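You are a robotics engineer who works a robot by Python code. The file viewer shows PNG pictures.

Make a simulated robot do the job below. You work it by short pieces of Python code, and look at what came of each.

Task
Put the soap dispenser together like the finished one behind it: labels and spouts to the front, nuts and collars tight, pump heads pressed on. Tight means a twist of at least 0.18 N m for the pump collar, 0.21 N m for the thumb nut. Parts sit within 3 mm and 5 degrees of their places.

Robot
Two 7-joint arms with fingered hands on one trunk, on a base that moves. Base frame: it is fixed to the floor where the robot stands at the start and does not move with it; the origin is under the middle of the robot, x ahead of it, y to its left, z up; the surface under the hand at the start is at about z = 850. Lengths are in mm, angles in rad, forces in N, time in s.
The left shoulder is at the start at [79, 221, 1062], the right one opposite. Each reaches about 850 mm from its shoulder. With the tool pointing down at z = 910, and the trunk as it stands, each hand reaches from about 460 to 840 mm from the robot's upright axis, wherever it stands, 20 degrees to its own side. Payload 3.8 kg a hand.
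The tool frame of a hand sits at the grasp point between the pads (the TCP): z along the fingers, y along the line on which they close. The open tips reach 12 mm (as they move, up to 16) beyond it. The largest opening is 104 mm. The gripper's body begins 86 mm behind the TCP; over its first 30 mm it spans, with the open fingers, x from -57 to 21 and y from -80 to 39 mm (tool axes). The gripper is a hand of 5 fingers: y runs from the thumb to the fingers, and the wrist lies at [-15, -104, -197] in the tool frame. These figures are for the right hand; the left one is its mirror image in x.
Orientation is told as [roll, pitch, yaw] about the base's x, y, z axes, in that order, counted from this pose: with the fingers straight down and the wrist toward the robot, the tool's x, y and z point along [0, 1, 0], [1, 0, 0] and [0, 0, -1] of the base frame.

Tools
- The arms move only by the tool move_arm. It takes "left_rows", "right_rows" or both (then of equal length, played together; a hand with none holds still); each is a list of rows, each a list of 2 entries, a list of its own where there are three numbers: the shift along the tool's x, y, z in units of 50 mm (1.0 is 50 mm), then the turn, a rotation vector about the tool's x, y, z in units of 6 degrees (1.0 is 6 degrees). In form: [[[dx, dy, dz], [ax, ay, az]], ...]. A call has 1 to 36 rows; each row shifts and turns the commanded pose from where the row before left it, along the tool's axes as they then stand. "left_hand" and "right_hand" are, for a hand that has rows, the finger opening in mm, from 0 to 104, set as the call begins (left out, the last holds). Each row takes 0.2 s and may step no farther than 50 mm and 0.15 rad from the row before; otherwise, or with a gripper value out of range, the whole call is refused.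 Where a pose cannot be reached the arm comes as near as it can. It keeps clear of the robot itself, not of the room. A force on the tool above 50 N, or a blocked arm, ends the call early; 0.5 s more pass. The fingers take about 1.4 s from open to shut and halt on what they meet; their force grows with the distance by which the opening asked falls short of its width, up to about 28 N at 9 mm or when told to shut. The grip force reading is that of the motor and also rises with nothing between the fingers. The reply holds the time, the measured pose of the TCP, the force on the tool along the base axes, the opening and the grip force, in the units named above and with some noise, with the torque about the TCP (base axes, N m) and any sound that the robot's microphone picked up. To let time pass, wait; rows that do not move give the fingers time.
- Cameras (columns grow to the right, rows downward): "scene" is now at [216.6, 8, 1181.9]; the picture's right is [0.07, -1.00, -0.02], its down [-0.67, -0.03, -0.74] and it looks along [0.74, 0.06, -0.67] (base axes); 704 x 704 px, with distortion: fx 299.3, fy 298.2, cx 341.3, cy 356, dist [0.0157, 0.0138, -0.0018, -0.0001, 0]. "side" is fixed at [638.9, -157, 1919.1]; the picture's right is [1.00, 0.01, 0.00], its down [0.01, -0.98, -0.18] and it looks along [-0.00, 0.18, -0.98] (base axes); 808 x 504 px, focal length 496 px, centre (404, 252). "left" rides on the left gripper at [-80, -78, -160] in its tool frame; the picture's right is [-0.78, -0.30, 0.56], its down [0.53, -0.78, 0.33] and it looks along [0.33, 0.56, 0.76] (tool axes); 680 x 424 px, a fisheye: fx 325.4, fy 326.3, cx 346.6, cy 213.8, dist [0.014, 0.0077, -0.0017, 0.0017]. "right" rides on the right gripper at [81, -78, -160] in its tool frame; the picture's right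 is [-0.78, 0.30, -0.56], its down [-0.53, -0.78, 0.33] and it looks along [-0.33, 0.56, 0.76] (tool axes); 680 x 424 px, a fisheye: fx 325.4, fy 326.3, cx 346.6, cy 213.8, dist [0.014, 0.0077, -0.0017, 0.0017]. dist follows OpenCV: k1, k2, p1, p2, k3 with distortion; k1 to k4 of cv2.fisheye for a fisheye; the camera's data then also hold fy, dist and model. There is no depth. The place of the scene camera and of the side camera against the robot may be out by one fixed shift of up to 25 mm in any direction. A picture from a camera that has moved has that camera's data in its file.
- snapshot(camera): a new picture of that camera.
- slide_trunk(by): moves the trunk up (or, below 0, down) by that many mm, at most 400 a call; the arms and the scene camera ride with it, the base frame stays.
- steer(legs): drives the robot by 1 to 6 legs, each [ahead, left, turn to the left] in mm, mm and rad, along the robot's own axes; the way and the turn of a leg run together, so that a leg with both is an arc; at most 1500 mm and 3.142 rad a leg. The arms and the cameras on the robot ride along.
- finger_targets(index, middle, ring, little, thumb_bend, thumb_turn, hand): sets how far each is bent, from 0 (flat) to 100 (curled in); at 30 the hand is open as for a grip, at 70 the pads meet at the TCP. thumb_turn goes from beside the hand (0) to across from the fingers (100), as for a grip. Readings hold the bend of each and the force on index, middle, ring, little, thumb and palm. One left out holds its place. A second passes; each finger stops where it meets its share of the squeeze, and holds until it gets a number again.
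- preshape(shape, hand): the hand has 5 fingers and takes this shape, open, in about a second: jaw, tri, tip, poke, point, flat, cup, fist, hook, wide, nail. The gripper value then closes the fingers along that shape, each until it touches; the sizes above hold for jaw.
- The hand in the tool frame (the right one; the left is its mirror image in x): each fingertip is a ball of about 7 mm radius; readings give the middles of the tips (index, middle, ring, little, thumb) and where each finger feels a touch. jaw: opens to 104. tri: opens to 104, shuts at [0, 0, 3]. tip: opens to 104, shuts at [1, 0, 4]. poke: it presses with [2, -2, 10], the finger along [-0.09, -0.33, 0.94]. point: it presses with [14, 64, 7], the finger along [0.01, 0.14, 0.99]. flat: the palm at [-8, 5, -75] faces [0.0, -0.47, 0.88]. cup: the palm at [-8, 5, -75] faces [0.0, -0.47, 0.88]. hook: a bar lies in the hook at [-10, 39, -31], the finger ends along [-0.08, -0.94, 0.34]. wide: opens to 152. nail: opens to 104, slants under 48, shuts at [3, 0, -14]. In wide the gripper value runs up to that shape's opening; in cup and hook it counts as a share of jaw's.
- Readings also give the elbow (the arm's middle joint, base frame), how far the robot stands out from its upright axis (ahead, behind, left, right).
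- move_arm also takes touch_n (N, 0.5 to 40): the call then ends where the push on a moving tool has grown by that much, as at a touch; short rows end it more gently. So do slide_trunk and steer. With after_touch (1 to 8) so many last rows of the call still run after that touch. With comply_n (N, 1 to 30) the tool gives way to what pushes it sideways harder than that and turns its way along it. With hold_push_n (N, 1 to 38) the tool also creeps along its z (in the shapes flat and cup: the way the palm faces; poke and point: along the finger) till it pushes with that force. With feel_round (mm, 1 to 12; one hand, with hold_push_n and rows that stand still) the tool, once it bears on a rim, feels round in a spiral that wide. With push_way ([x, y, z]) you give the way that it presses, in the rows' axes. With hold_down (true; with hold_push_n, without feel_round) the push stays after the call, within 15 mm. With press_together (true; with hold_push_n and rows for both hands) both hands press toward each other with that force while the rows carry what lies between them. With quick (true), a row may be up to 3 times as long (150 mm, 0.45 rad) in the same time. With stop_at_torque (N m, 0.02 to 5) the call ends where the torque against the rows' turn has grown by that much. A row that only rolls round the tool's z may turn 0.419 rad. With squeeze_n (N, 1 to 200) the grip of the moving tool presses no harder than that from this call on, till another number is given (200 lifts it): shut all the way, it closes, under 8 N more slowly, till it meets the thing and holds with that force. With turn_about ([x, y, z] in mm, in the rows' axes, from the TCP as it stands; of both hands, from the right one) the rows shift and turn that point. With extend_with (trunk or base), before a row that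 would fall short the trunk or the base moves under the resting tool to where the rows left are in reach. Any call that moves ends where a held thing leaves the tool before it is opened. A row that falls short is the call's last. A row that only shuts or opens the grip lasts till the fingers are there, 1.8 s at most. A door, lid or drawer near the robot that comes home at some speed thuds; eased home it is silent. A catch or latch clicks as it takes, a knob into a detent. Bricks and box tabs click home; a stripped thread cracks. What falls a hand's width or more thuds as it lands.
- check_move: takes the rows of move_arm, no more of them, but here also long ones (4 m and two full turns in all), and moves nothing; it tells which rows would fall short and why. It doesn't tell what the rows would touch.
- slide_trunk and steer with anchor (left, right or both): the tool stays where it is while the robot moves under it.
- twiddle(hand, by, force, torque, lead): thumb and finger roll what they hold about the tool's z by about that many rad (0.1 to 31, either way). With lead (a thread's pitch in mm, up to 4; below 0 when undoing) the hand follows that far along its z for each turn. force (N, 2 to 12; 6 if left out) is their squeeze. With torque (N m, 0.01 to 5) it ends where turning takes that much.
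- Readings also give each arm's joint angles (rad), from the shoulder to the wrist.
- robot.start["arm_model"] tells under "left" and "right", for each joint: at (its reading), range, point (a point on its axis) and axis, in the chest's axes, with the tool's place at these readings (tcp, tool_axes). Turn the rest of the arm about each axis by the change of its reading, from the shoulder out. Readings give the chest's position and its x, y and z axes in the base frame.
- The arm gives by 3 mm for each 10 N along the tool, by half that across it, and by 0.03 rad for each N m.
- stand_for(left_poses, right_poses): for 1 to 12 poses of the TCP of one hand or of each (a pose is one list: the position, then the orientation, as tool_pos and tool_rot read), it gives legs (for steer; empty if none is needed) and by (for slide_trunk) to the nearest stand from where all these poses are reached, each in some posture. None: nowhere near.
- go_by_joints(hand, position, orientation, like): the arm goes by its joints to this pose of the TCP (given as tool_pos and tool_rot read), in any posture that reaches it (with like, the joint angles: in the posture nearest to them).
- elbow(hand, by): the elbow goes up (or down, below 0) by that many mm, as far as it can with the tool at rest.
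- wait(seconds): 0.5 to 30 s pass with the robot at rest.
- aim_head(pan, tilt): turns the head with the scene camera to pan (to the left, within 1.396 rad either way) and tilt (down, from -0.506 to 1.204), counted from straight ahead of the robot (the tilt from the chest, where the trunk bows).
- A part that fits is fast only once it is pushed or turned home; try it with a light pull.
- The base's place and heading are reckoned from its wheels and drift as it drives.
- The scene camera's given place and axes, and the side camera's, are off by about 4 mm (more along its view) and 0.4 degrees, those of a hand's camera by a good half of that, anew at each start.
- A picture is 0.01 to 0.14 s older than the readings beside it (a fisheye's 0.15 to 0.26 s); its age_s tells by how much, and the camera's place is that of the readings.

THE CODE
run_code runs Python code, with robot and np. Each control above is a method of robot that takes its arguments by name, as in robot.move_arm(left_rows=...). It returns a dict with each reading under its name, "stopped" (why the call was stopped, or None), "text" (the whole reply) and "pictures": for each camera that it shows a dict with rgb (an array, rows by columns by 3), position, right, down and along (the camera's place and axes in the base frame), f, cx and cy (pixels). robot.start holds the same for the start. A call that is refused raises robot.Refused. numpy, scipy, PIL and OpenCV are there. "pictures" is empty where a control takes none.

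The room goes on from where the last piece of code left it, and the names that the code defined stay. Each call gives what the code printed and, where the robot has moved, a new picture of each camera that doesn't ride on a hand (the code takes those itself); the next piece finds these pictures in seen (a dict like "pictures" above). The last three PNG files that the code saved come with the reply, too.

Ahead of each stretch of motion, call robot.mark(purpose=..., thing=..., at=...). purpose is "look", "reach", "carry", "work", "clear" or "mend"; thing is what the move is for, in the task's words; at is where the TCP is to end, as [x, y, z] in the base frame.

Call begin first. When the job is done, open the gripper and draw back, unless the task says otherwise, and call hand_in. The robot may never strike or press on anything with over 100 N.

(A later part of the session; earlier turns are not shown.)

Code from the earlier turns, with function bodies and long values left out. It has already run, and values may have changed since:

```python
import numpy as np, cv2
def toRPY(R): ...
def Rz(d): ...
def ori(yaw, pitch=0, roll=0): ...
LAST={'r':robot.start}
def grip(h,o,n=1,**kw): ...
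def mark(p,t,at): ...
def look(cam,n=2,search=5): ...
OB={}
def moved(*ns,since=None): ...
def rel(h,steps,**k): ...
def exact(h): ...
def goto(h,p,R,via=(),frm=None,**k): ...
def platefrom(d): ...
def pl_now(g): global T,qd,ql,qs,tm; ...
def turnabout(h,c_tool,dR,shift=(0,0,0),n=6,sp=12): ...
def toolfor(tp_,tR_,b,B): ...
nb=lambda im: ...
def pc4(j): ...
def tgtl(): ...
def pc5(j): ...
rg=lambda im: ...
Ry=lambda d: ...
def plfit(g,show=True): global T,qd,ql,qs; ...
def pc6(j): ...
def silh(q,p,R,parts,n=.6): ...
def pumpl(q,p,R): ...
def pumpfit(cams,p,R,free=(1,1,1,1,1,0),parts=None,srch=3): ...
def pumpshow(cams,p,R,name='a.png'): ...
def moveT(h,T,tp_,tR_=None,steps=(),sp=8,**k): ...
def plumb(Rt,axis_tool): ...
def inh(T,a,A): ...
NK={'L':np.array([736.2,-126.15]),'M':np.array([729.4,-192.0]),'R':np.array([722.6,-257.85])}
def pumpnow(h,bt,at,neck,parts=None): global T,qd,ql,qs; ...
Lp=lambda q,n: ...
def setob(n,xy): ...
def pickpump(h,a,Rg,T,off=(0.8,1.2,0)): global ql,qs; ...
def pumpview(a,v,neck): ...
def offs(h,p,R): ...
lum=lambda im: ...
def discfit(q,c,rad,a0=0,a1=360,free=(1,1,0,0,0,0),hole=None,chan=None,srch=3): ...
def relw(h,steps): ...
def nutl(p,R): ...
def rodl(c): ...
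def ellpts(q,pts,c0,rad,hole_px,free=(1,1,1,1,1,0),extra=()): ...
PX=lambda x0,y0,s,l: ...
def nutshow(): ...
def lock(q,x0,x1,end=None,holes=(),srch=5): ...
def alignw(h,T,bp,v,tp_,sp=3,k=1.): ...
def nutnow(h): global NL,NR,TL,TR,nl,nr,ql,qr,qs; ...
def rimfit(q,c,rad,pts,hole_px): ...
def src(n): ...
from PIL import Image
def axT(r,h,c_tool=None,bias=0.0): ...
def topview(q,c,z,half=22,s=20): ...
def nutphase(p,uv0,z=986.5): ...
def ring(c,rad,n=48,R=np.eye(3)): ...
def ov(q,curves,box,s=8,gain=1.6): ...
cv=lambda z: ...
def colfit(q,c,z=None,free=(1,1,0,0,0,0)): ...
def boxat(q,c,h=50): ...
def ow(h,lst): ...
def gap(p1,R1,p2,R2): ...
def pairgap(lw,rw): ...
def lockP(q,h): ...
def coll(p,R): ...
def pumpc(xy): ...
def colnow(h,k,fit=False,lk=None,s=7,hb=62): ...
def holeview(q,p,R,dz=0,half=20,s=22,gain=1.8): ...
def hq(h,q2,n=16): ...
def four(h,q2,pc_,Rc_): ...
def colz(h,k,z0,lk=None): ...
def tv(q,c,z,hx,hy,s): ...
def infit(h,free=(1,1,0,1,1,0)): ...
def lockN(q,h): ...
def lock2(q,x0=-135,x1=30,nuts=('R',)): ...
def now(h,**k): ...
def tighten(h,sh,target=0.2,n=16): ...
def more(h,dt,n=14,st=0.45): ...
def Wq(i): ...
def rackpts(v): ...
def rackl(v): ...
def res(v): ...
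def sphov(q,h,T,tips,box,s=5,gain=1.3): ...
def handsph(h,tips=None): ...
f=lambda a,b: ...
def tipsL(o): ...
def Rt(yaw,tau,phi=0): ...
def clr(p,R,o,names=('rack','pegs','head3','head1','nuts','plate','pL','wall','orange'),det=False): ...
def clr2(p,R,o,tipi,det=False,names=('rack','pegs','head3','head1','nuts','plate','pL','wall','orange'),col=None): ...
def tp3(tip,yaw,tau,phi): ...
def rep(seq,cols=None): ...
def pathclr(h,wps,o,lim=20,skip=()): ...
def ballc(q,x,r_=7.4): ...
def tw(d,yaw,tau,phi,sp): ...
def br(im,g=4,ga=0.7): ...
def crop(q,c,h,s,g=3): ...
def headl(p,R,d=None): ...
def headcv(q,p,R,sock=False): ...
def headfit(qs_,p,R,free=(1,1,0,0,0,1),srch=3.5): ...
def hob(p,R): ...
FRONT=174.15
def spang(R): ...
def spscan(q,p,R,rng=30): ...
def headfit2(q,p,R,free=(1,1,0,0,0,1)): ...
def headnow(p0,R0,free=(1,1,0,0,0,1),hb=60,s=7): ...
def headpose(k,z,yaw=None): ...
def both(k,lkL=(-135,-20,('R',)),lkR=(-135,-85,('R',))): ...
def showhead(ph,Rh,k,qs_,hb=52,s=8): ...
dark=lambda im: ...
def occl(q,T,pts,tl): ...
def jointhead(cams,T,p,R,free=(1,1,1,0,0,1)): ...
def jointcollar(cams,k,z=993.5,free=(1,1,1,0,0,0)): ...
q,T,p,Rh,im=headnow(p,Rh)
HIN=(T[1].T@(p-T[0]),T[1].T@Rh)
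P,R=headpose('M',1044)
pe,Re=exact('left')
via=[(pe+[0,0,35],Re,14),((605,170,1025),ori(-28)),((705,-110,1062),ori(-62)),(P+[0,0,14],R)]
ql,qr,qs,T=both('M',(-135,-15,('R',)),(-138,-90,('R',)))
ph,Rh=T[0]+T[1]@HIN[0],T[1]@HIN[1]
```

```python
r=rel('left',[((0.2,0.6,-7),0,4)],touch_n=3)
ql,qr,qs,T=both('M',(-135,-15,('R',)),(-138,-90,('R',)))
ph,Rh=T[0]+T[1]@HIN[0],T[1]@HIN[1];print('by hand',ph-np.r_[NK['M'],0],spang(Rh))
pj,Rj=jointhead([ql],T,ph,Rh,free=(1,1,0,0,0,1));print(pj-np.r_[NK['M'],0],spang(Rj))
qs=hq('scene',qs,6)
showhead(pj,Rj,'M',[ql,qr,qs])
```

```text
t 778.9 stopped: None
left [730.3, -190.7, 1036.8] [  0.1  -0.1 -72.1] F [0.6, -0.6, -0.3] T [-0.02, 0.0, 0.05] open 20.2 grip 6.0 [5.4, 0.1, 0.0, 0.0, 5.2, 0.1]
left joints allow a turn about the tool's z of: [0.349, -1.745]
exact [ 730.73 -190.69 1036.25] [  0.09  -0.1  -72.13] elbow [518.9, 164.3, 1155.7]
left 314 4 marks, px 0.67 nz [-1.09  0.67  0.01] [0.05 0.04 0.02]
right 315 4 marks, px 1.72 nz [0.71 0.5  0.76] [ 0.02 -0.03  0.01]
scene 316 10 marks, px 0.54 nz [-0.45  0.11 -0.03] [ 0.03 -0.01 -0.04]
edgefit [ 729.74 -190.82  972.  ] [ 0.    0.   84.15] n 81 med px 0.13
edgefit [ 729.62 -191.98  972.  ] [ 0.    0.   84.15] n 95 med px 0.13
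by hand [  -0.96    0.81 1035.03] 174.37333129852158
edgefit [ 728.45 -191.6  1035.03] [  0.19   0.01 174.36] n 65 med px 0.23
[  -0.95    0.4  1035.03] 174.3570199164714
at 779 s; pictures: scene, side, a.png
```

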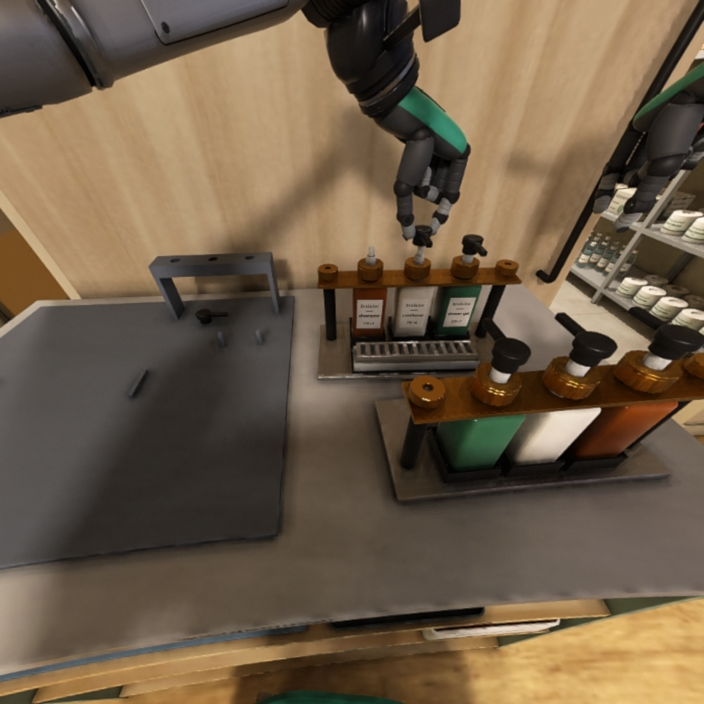

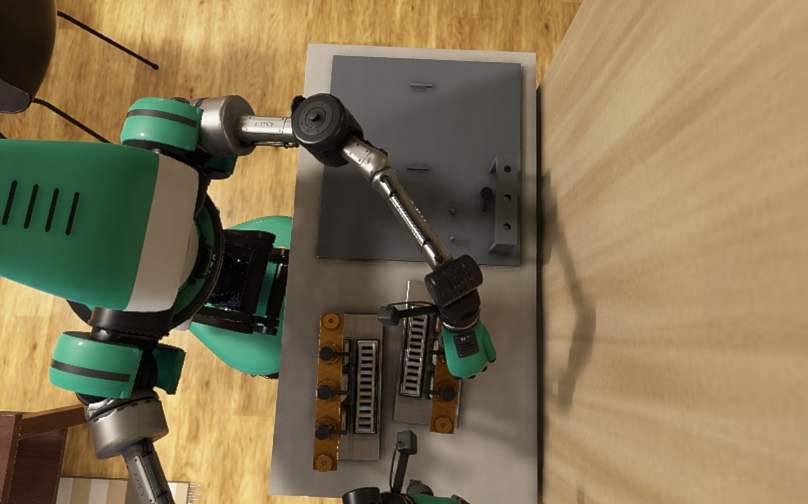

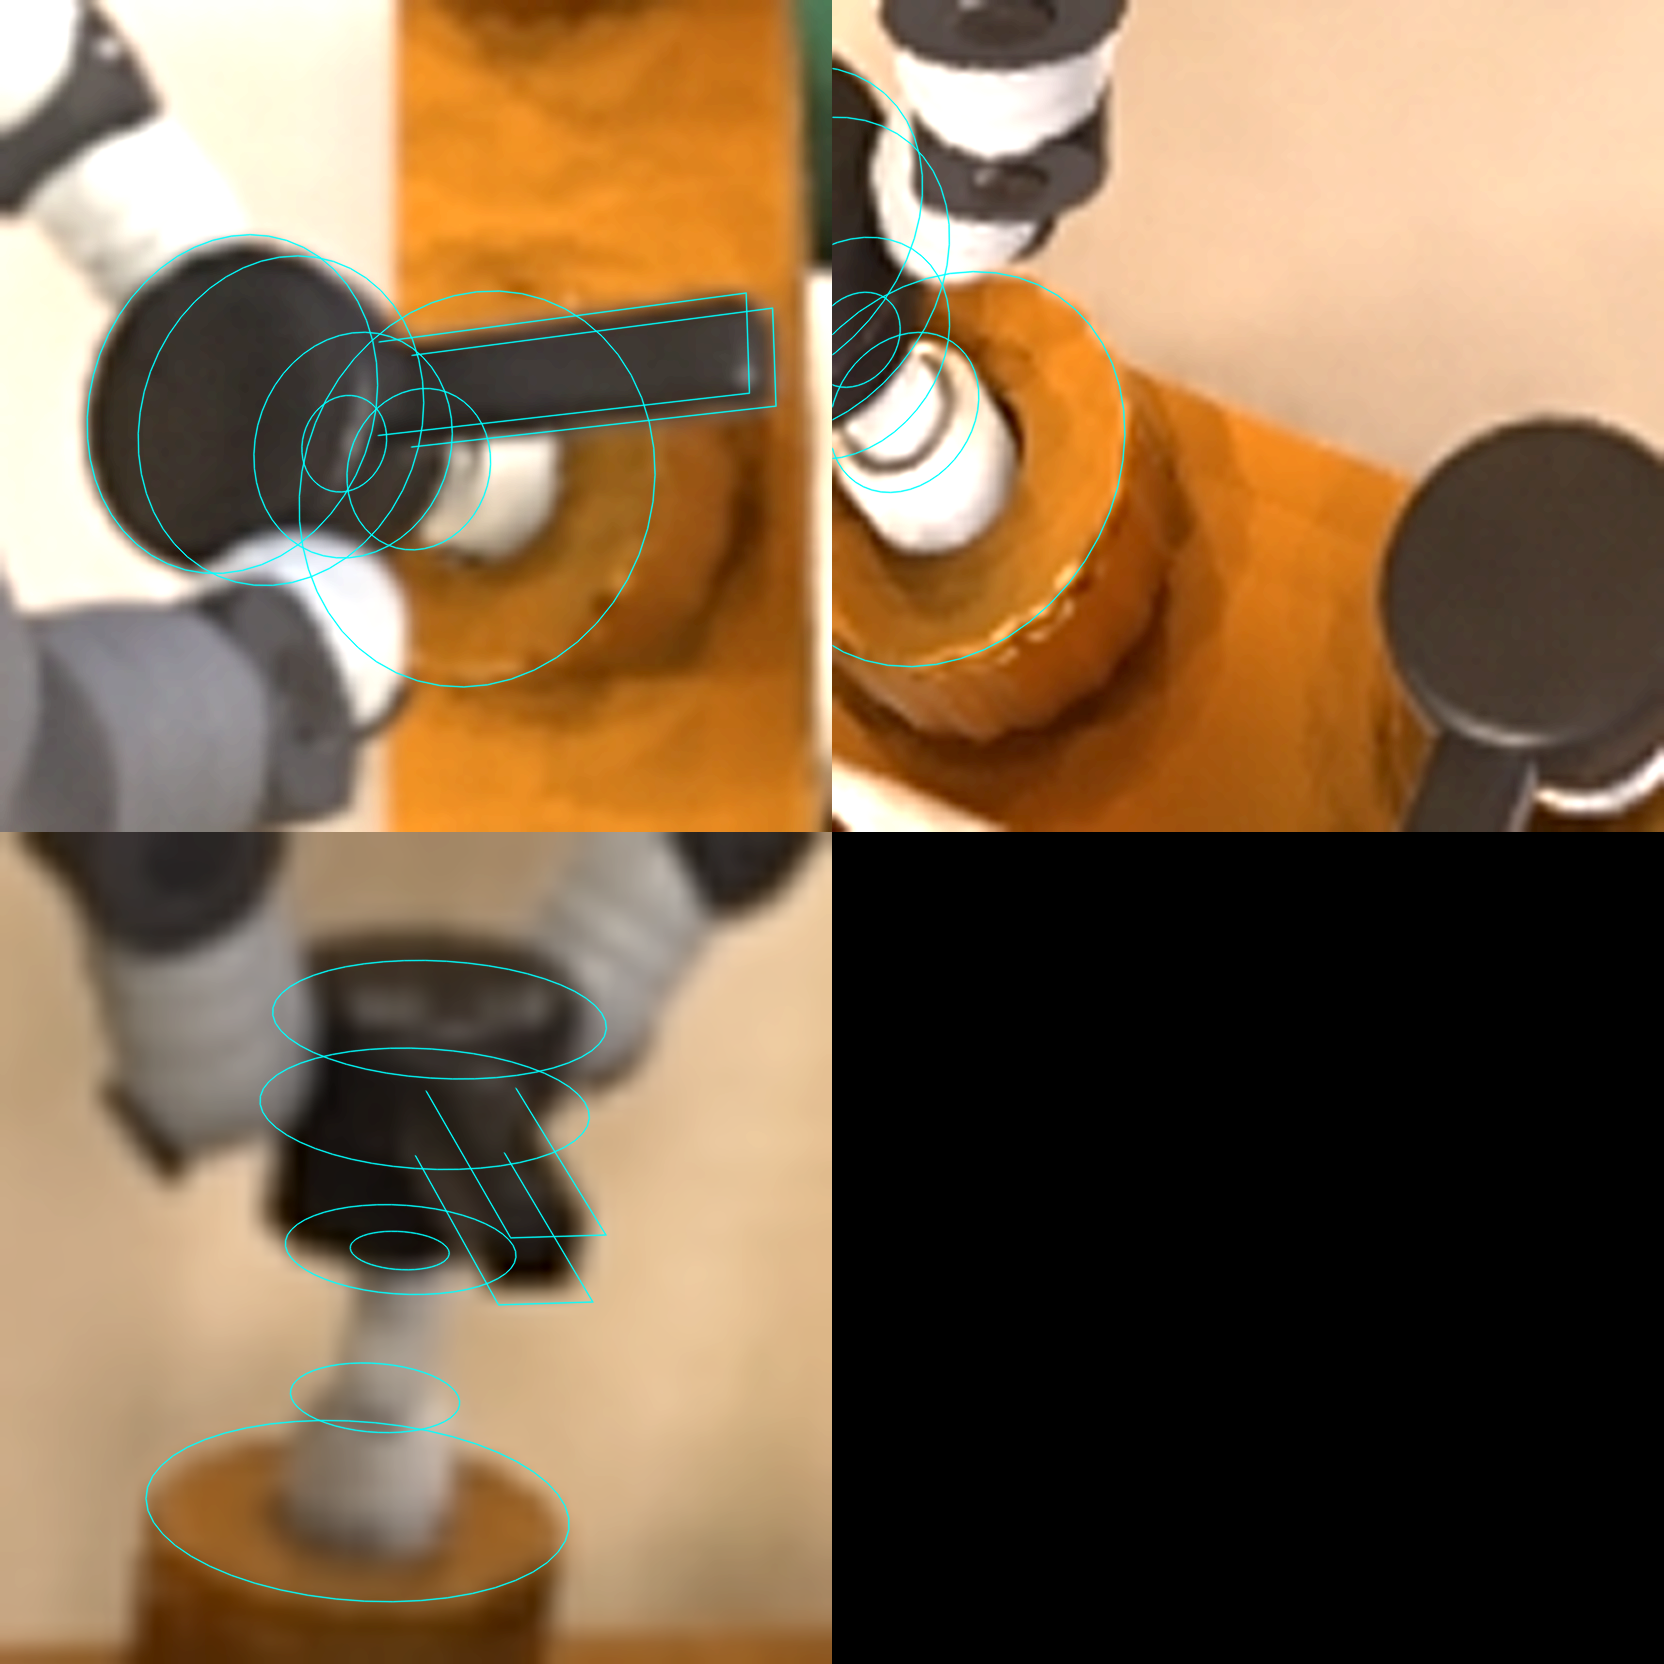

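```python
r=rel('left',[((0.1,-0.15,-11),0,1.5)],touch_n=3)
ql,qr,qs,T=both('M',(-135,-15,('R',)),(-138,-90,('R',)))
ph,Rh=T[0]+T[1]@HIN[0],T[1]@HIN[1];print('by hand',ph-np.r_[NK['M'],0],spang(Rh))
pj,Rj=jointhead([ql],T,ph,Rh,free=(1,1,0,0,0,1));print(pj-np.r_[NK['M'],0],spang(Rj))
qs=hq('scene',qs,6)
showhead(pj,Rj,'M',[ql,qr,qs])
```

```text
t 780.7 stopped: stopped in row 6 (left hand): the force on the tool changed by as much as was asked; the commanded pose now lies on the row's line, as far along as the tool got
left [730.4, -191.7, 1032.4] [  0.1  -0.1 -72.1] F [0.4, 0.0, 0.7] T [0.01, 0.01, 0.0] open 20.2 grip 6.1 [5.9, 0.0, 0.0, 0.0, 5.5, 0.0]
left joints allow a turn about the tool's z of: [0.349, -1.745] | stopped in row 6 (left hand): the force on the tool changed by as much as was asked; the commanded pose now lies on the row's line, as far along as the tool got
exact [ 730.03 -191.3  1032.66] [  0.09  -0.14 -72.13] elbow [519.1, 168.1, 1154.3]
left 317 4 marks, px 0.35 nz [ 0.07 -0.23 -0.45] [ 0.02 -0.01  0.09]
right 318 4 marks, px 1.70 nz [0.31 0.46 0.68] [ 0.01 -0.02  0.02]
scene 319 10 marks, px 0.36 nz [-1.13  0.29  1.01] [ 0.01  0.04 -0.02]
edgefit [ 728.72 -191.    972.  ] [ 0.    0.   84.15] n 97 med px 0.19
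edgefit [ 728.79 -191.89  972.  ] [ 0.    0.   84.15] n 95 med px 0.14
by hand [   0.     -0.16 1031.78] 174.45393896794477
edgefit [ 729.49 -192.52 1031.78] [  0.28   0.09 174.76] n 65 med px 0.21
[   0.09   -0.52 1031.78] 174.75688037332432
at 781 s; pictures: scene, side, a.png
```

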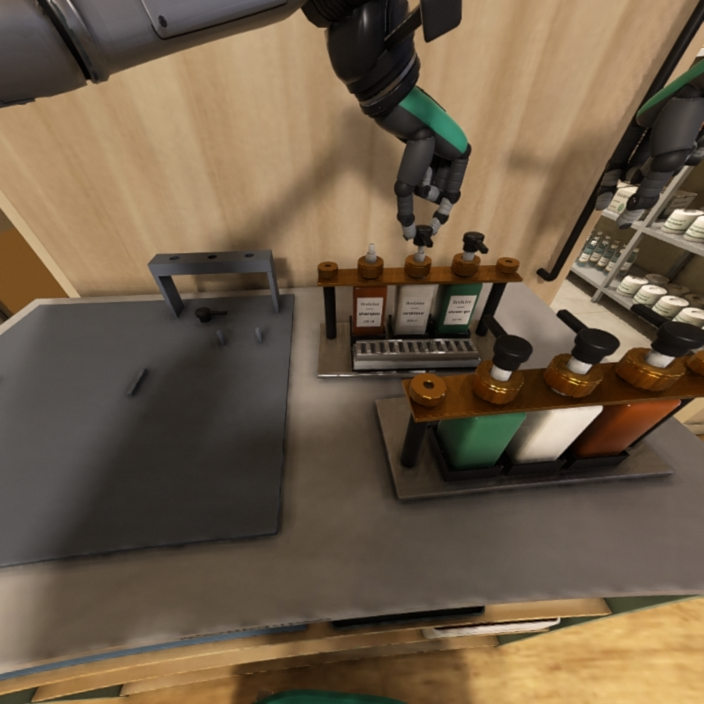

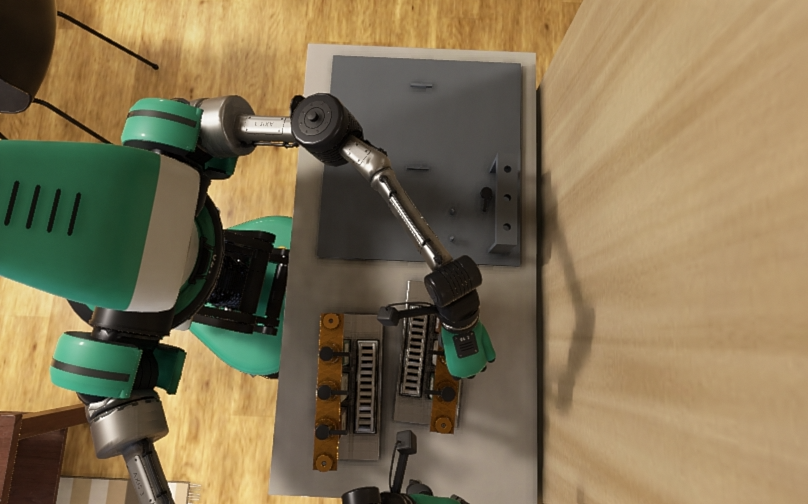

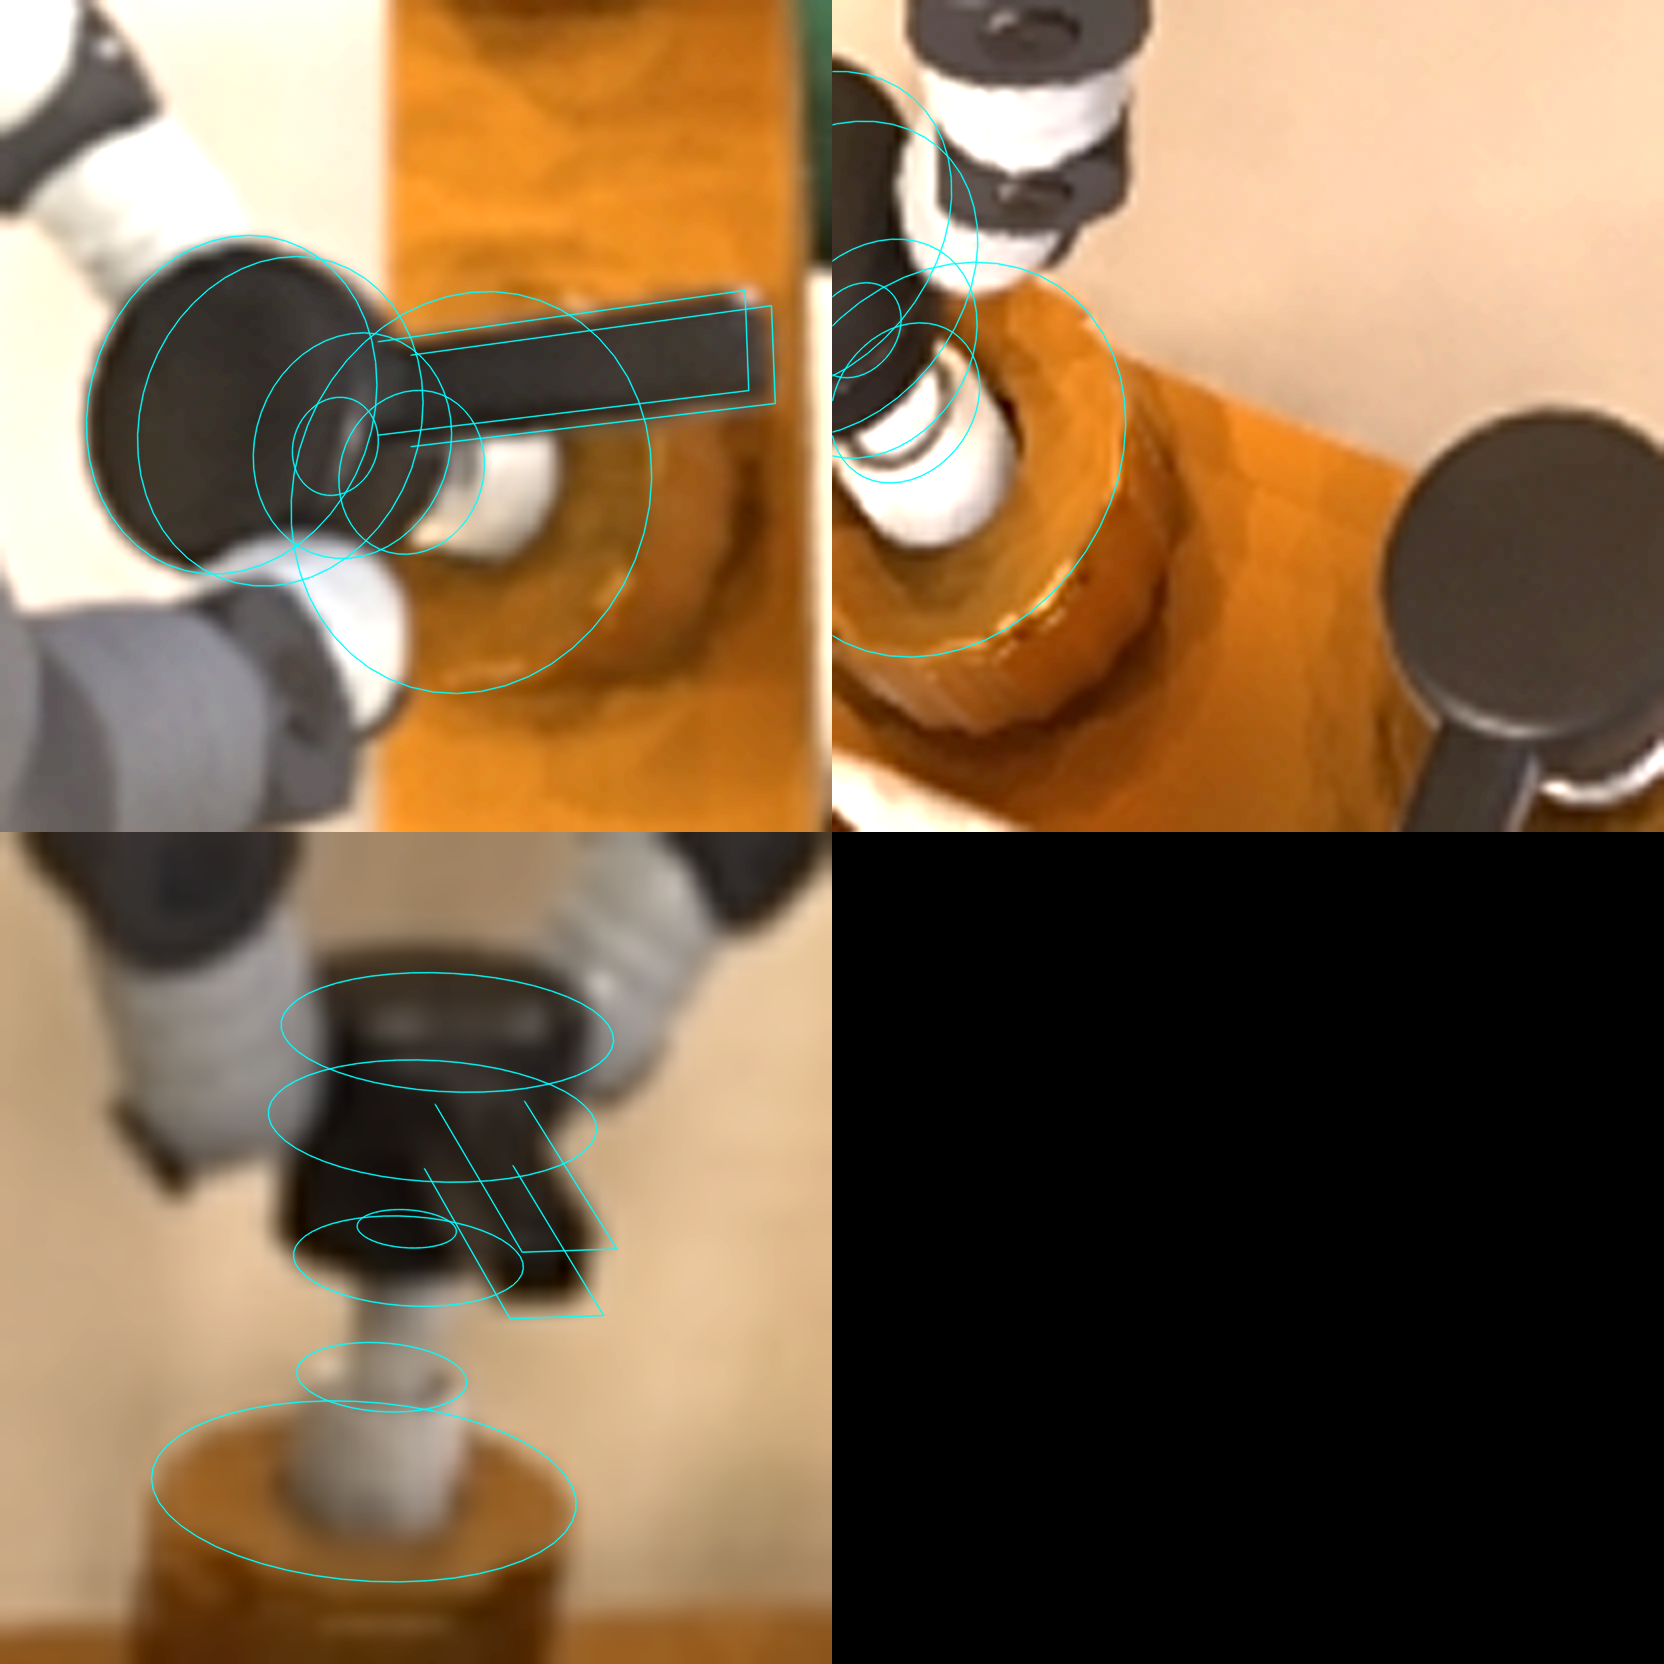

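```python
qs=hq('scene',look('scene'),12)
ims=[]
for k,pz in (('M',1034),('R',1023)):
    cv=headl(np.r_[NK[k],pz],Rz(FRONT))[:3]+pumpc(NK[k])[1:]+[ring((*NK[k],993.7),17.8)]
    b=boxat(qs,np.r_[NK[k],1012],18)
    ims.append(np.vstack([ov(qs,cv,b,22,1.5),ov(qs,[],b,22,1.5)]))
Image.fromarray(np.hstack(ims)).save('a.png')
cv=headl(np.r_[NK['M'],1034],Rz(FRONT))[:3]+pumpc(NK['M'])[1:]
b=boxat(qr,np.r_[NK['M'],1012],30)
Image.fromarray(np.hstack([ov(qr,cv,b,14,3),ov(qr,[],b,14,3)])).save('b.png')
b=boxat(ql,np.r_[NK['M'],1020],30)
Image.fromarray(np.hstack([ov(ql,cv,b,14,3),ov(ql,[],b,14,4)])).save('c.png')
```

```text
scene 320 10 marks, px 0.38 nz [-1.11  0.29  0.99] [ 0.01  0.04 -0.02]
at 781 s; pictures: a.png, b.png, c.png
```

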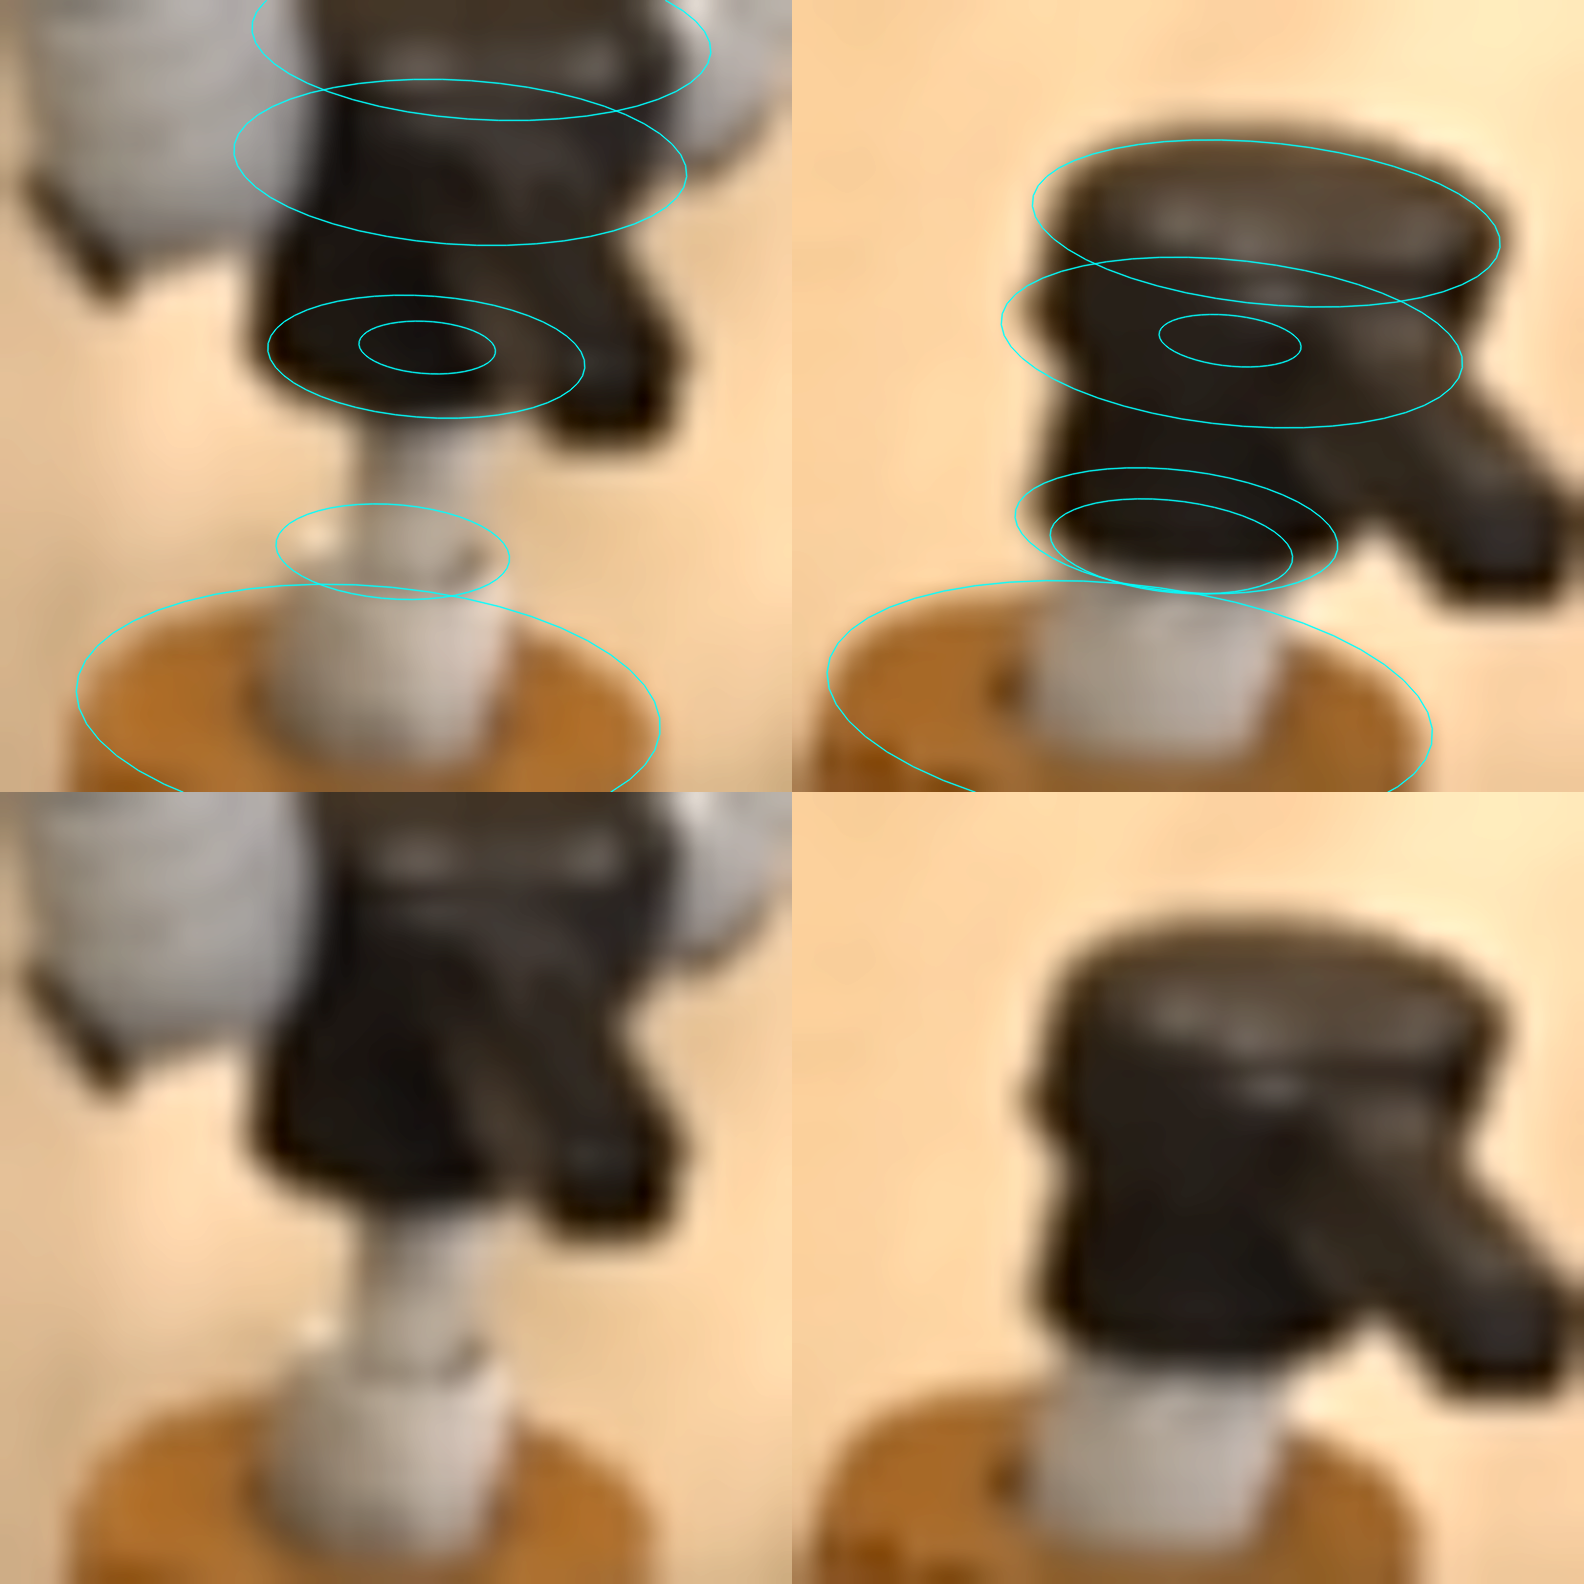

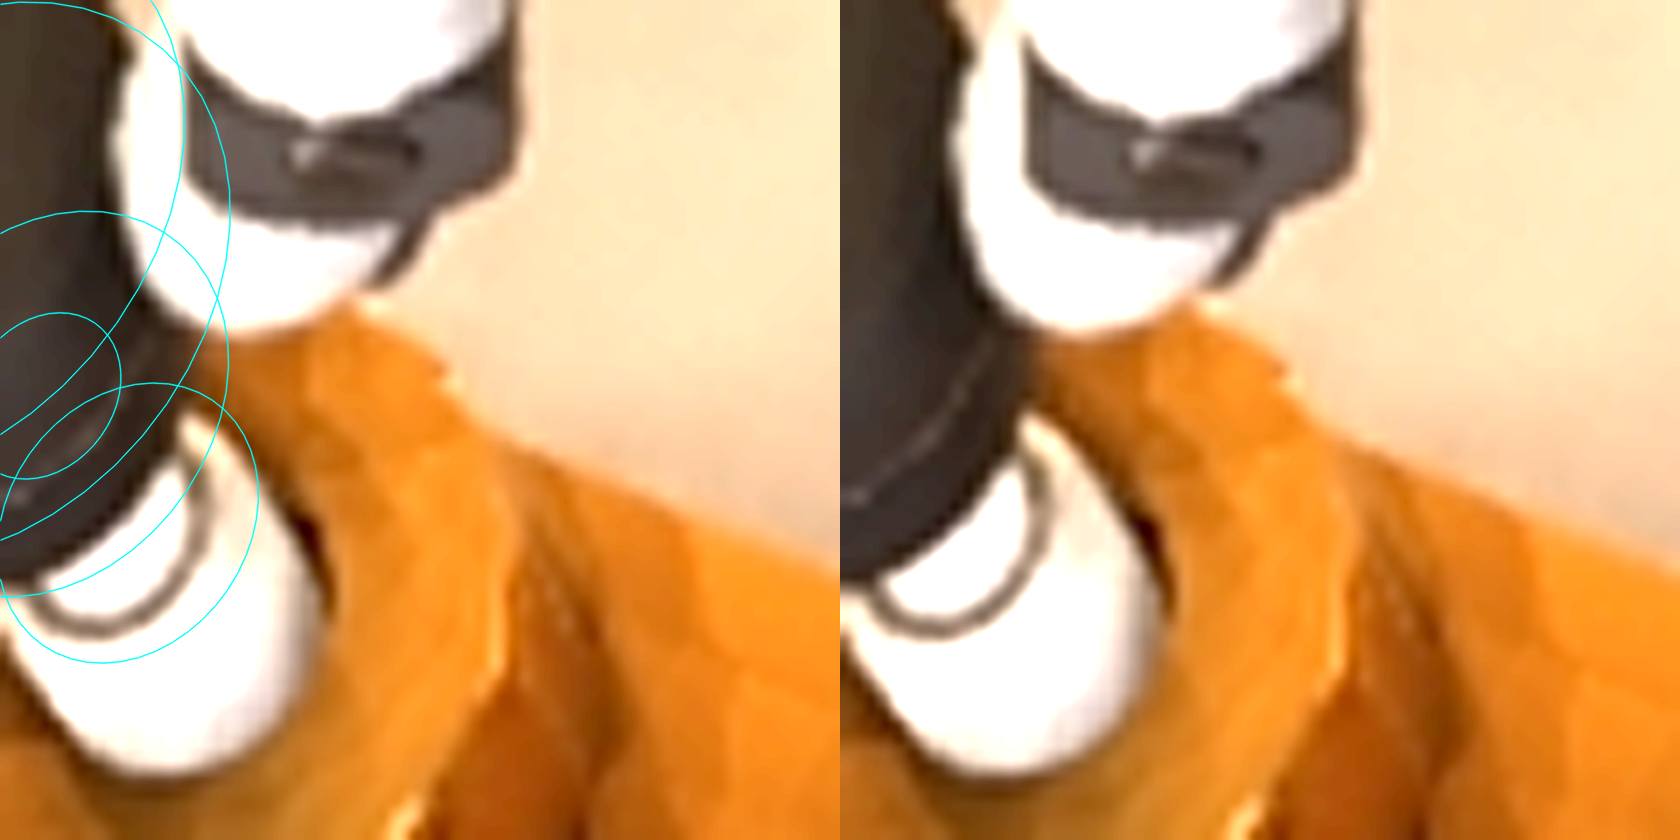

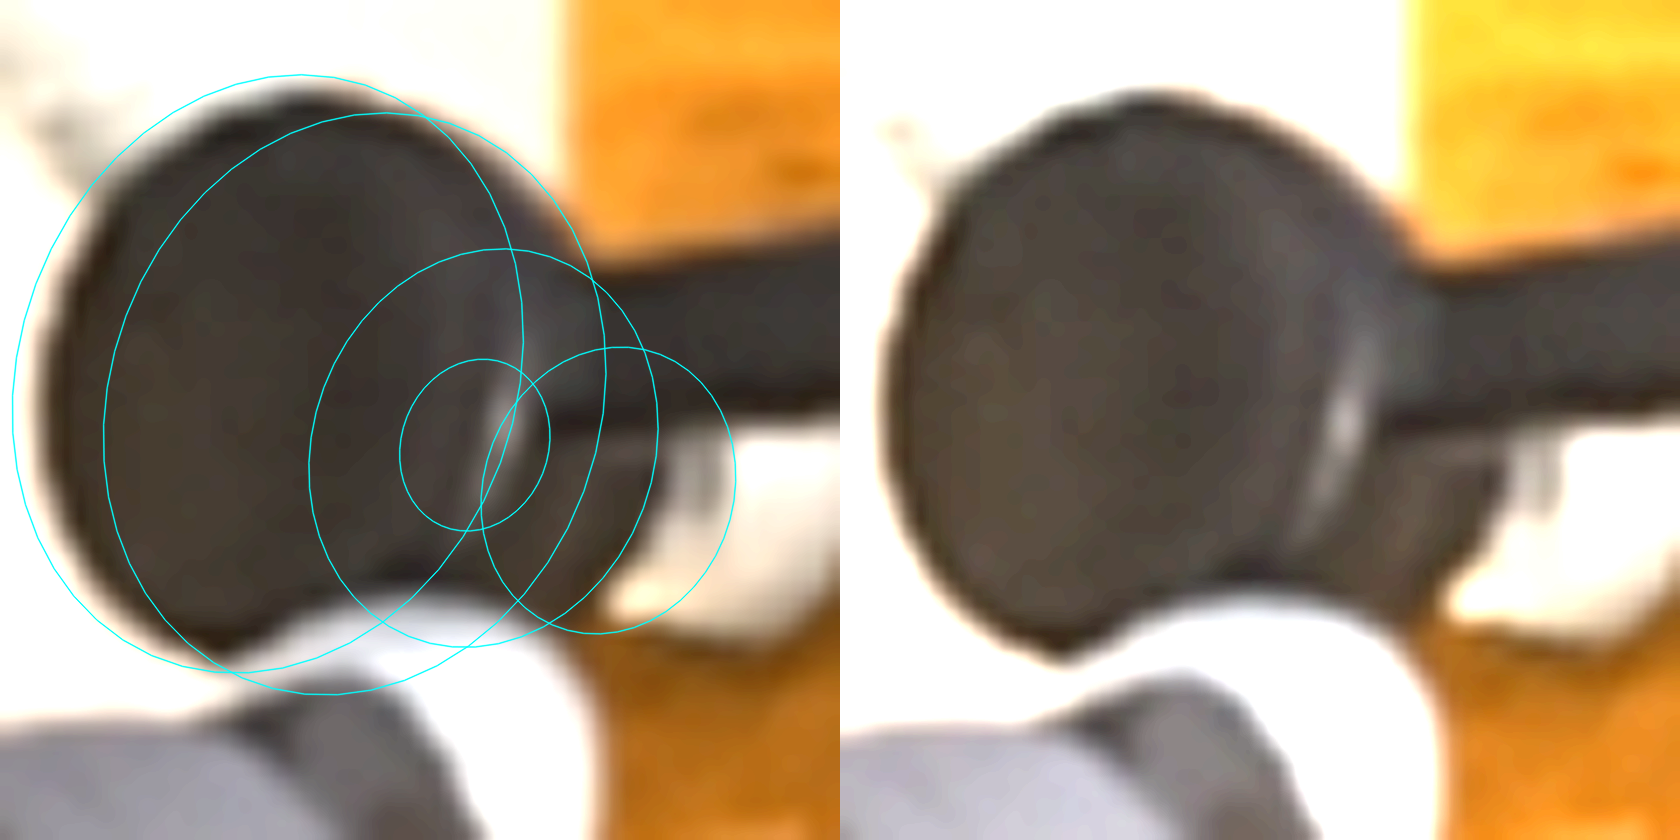

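```python
r=rel('left',[((0,-1.3,0.2),0,0.7),((0,-1.3,-7),0,1.2)],touch_n=3)
ql,qr,qs,T=both('M',(-135,-15,('R',)),(-138,-90,('R',)))
ph,Rh=T[0]+T[1]@HIN[0],T[1]@HIN[1];print('by hand',ph-np.r_[NK['M'],0],spang(Rh))
pj,Rj=jointhead([ql],T,ph,Rh,free=(1,1,0,0,0,1));print(pj-np.r_[NK['M'],0],spang(Rj))
qs=hq('scene',qs,6)
showhead(pj,Rj,'M',[ql,qr,qs])
```

```text
t 783.5 stopped: stopped in row 10 (left hand): the force on the tool changed by as much as was asked; the commanded pose now lies on the row's line, as far along as the tool got
left [730.3, -193.2, 1028.1] [  0.1  -0.1 -72.1] F [0.0, 0.0, 0.8] T [-0.03, 0.03, -0.01] open 20.3 grip 6.1 [5.5, 0.1, 0.0, 0.0, 5.5, 0.0]
left joints allow a turn about the tool's z of: [0.349, -1.745] | stopped in row 10 (left hand): the force on the tool changed by as much as was asked; the commanded pose now lies on the row's line, as far along as the tool got
exact [ 730.66 -193.13 1028.13] [  0.18  -0.11 -72.09] elbow [517.7, 166.6, 1150.7]
left 321 4 marks, px 0.18 nz [-0.91  0.07  0.41] [0.   0.05 0.05]
right 322 4 marks, px 1.68 nz [0.18 0.47 0.69] [ 0.01 -0.01  0.02]
scene 323 10 marks, px 0.45 nz [-0.48  0.06  0.01] [ 0.03 -0.   -0.03]
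edgefit [ 729.25 -191.86  972.  ] [ 0.    0.   84.15] n 82 med px 0.14
edgefit [ 728.84 -191.8   972.  ] [ 0.    0.   84.15] n 95 med px 0.1
by hand [  -0.44   -1.19 1027.92] 174.49106683745873
edgefit [ 728.97 -193.61 1027.92] [  0.19   0.17 174.69] n 65 med px 0.2
[  -0.43   -1.61 1027.92] 174.6905356293859
at 783 s; pictures: scene, side, a.png
```

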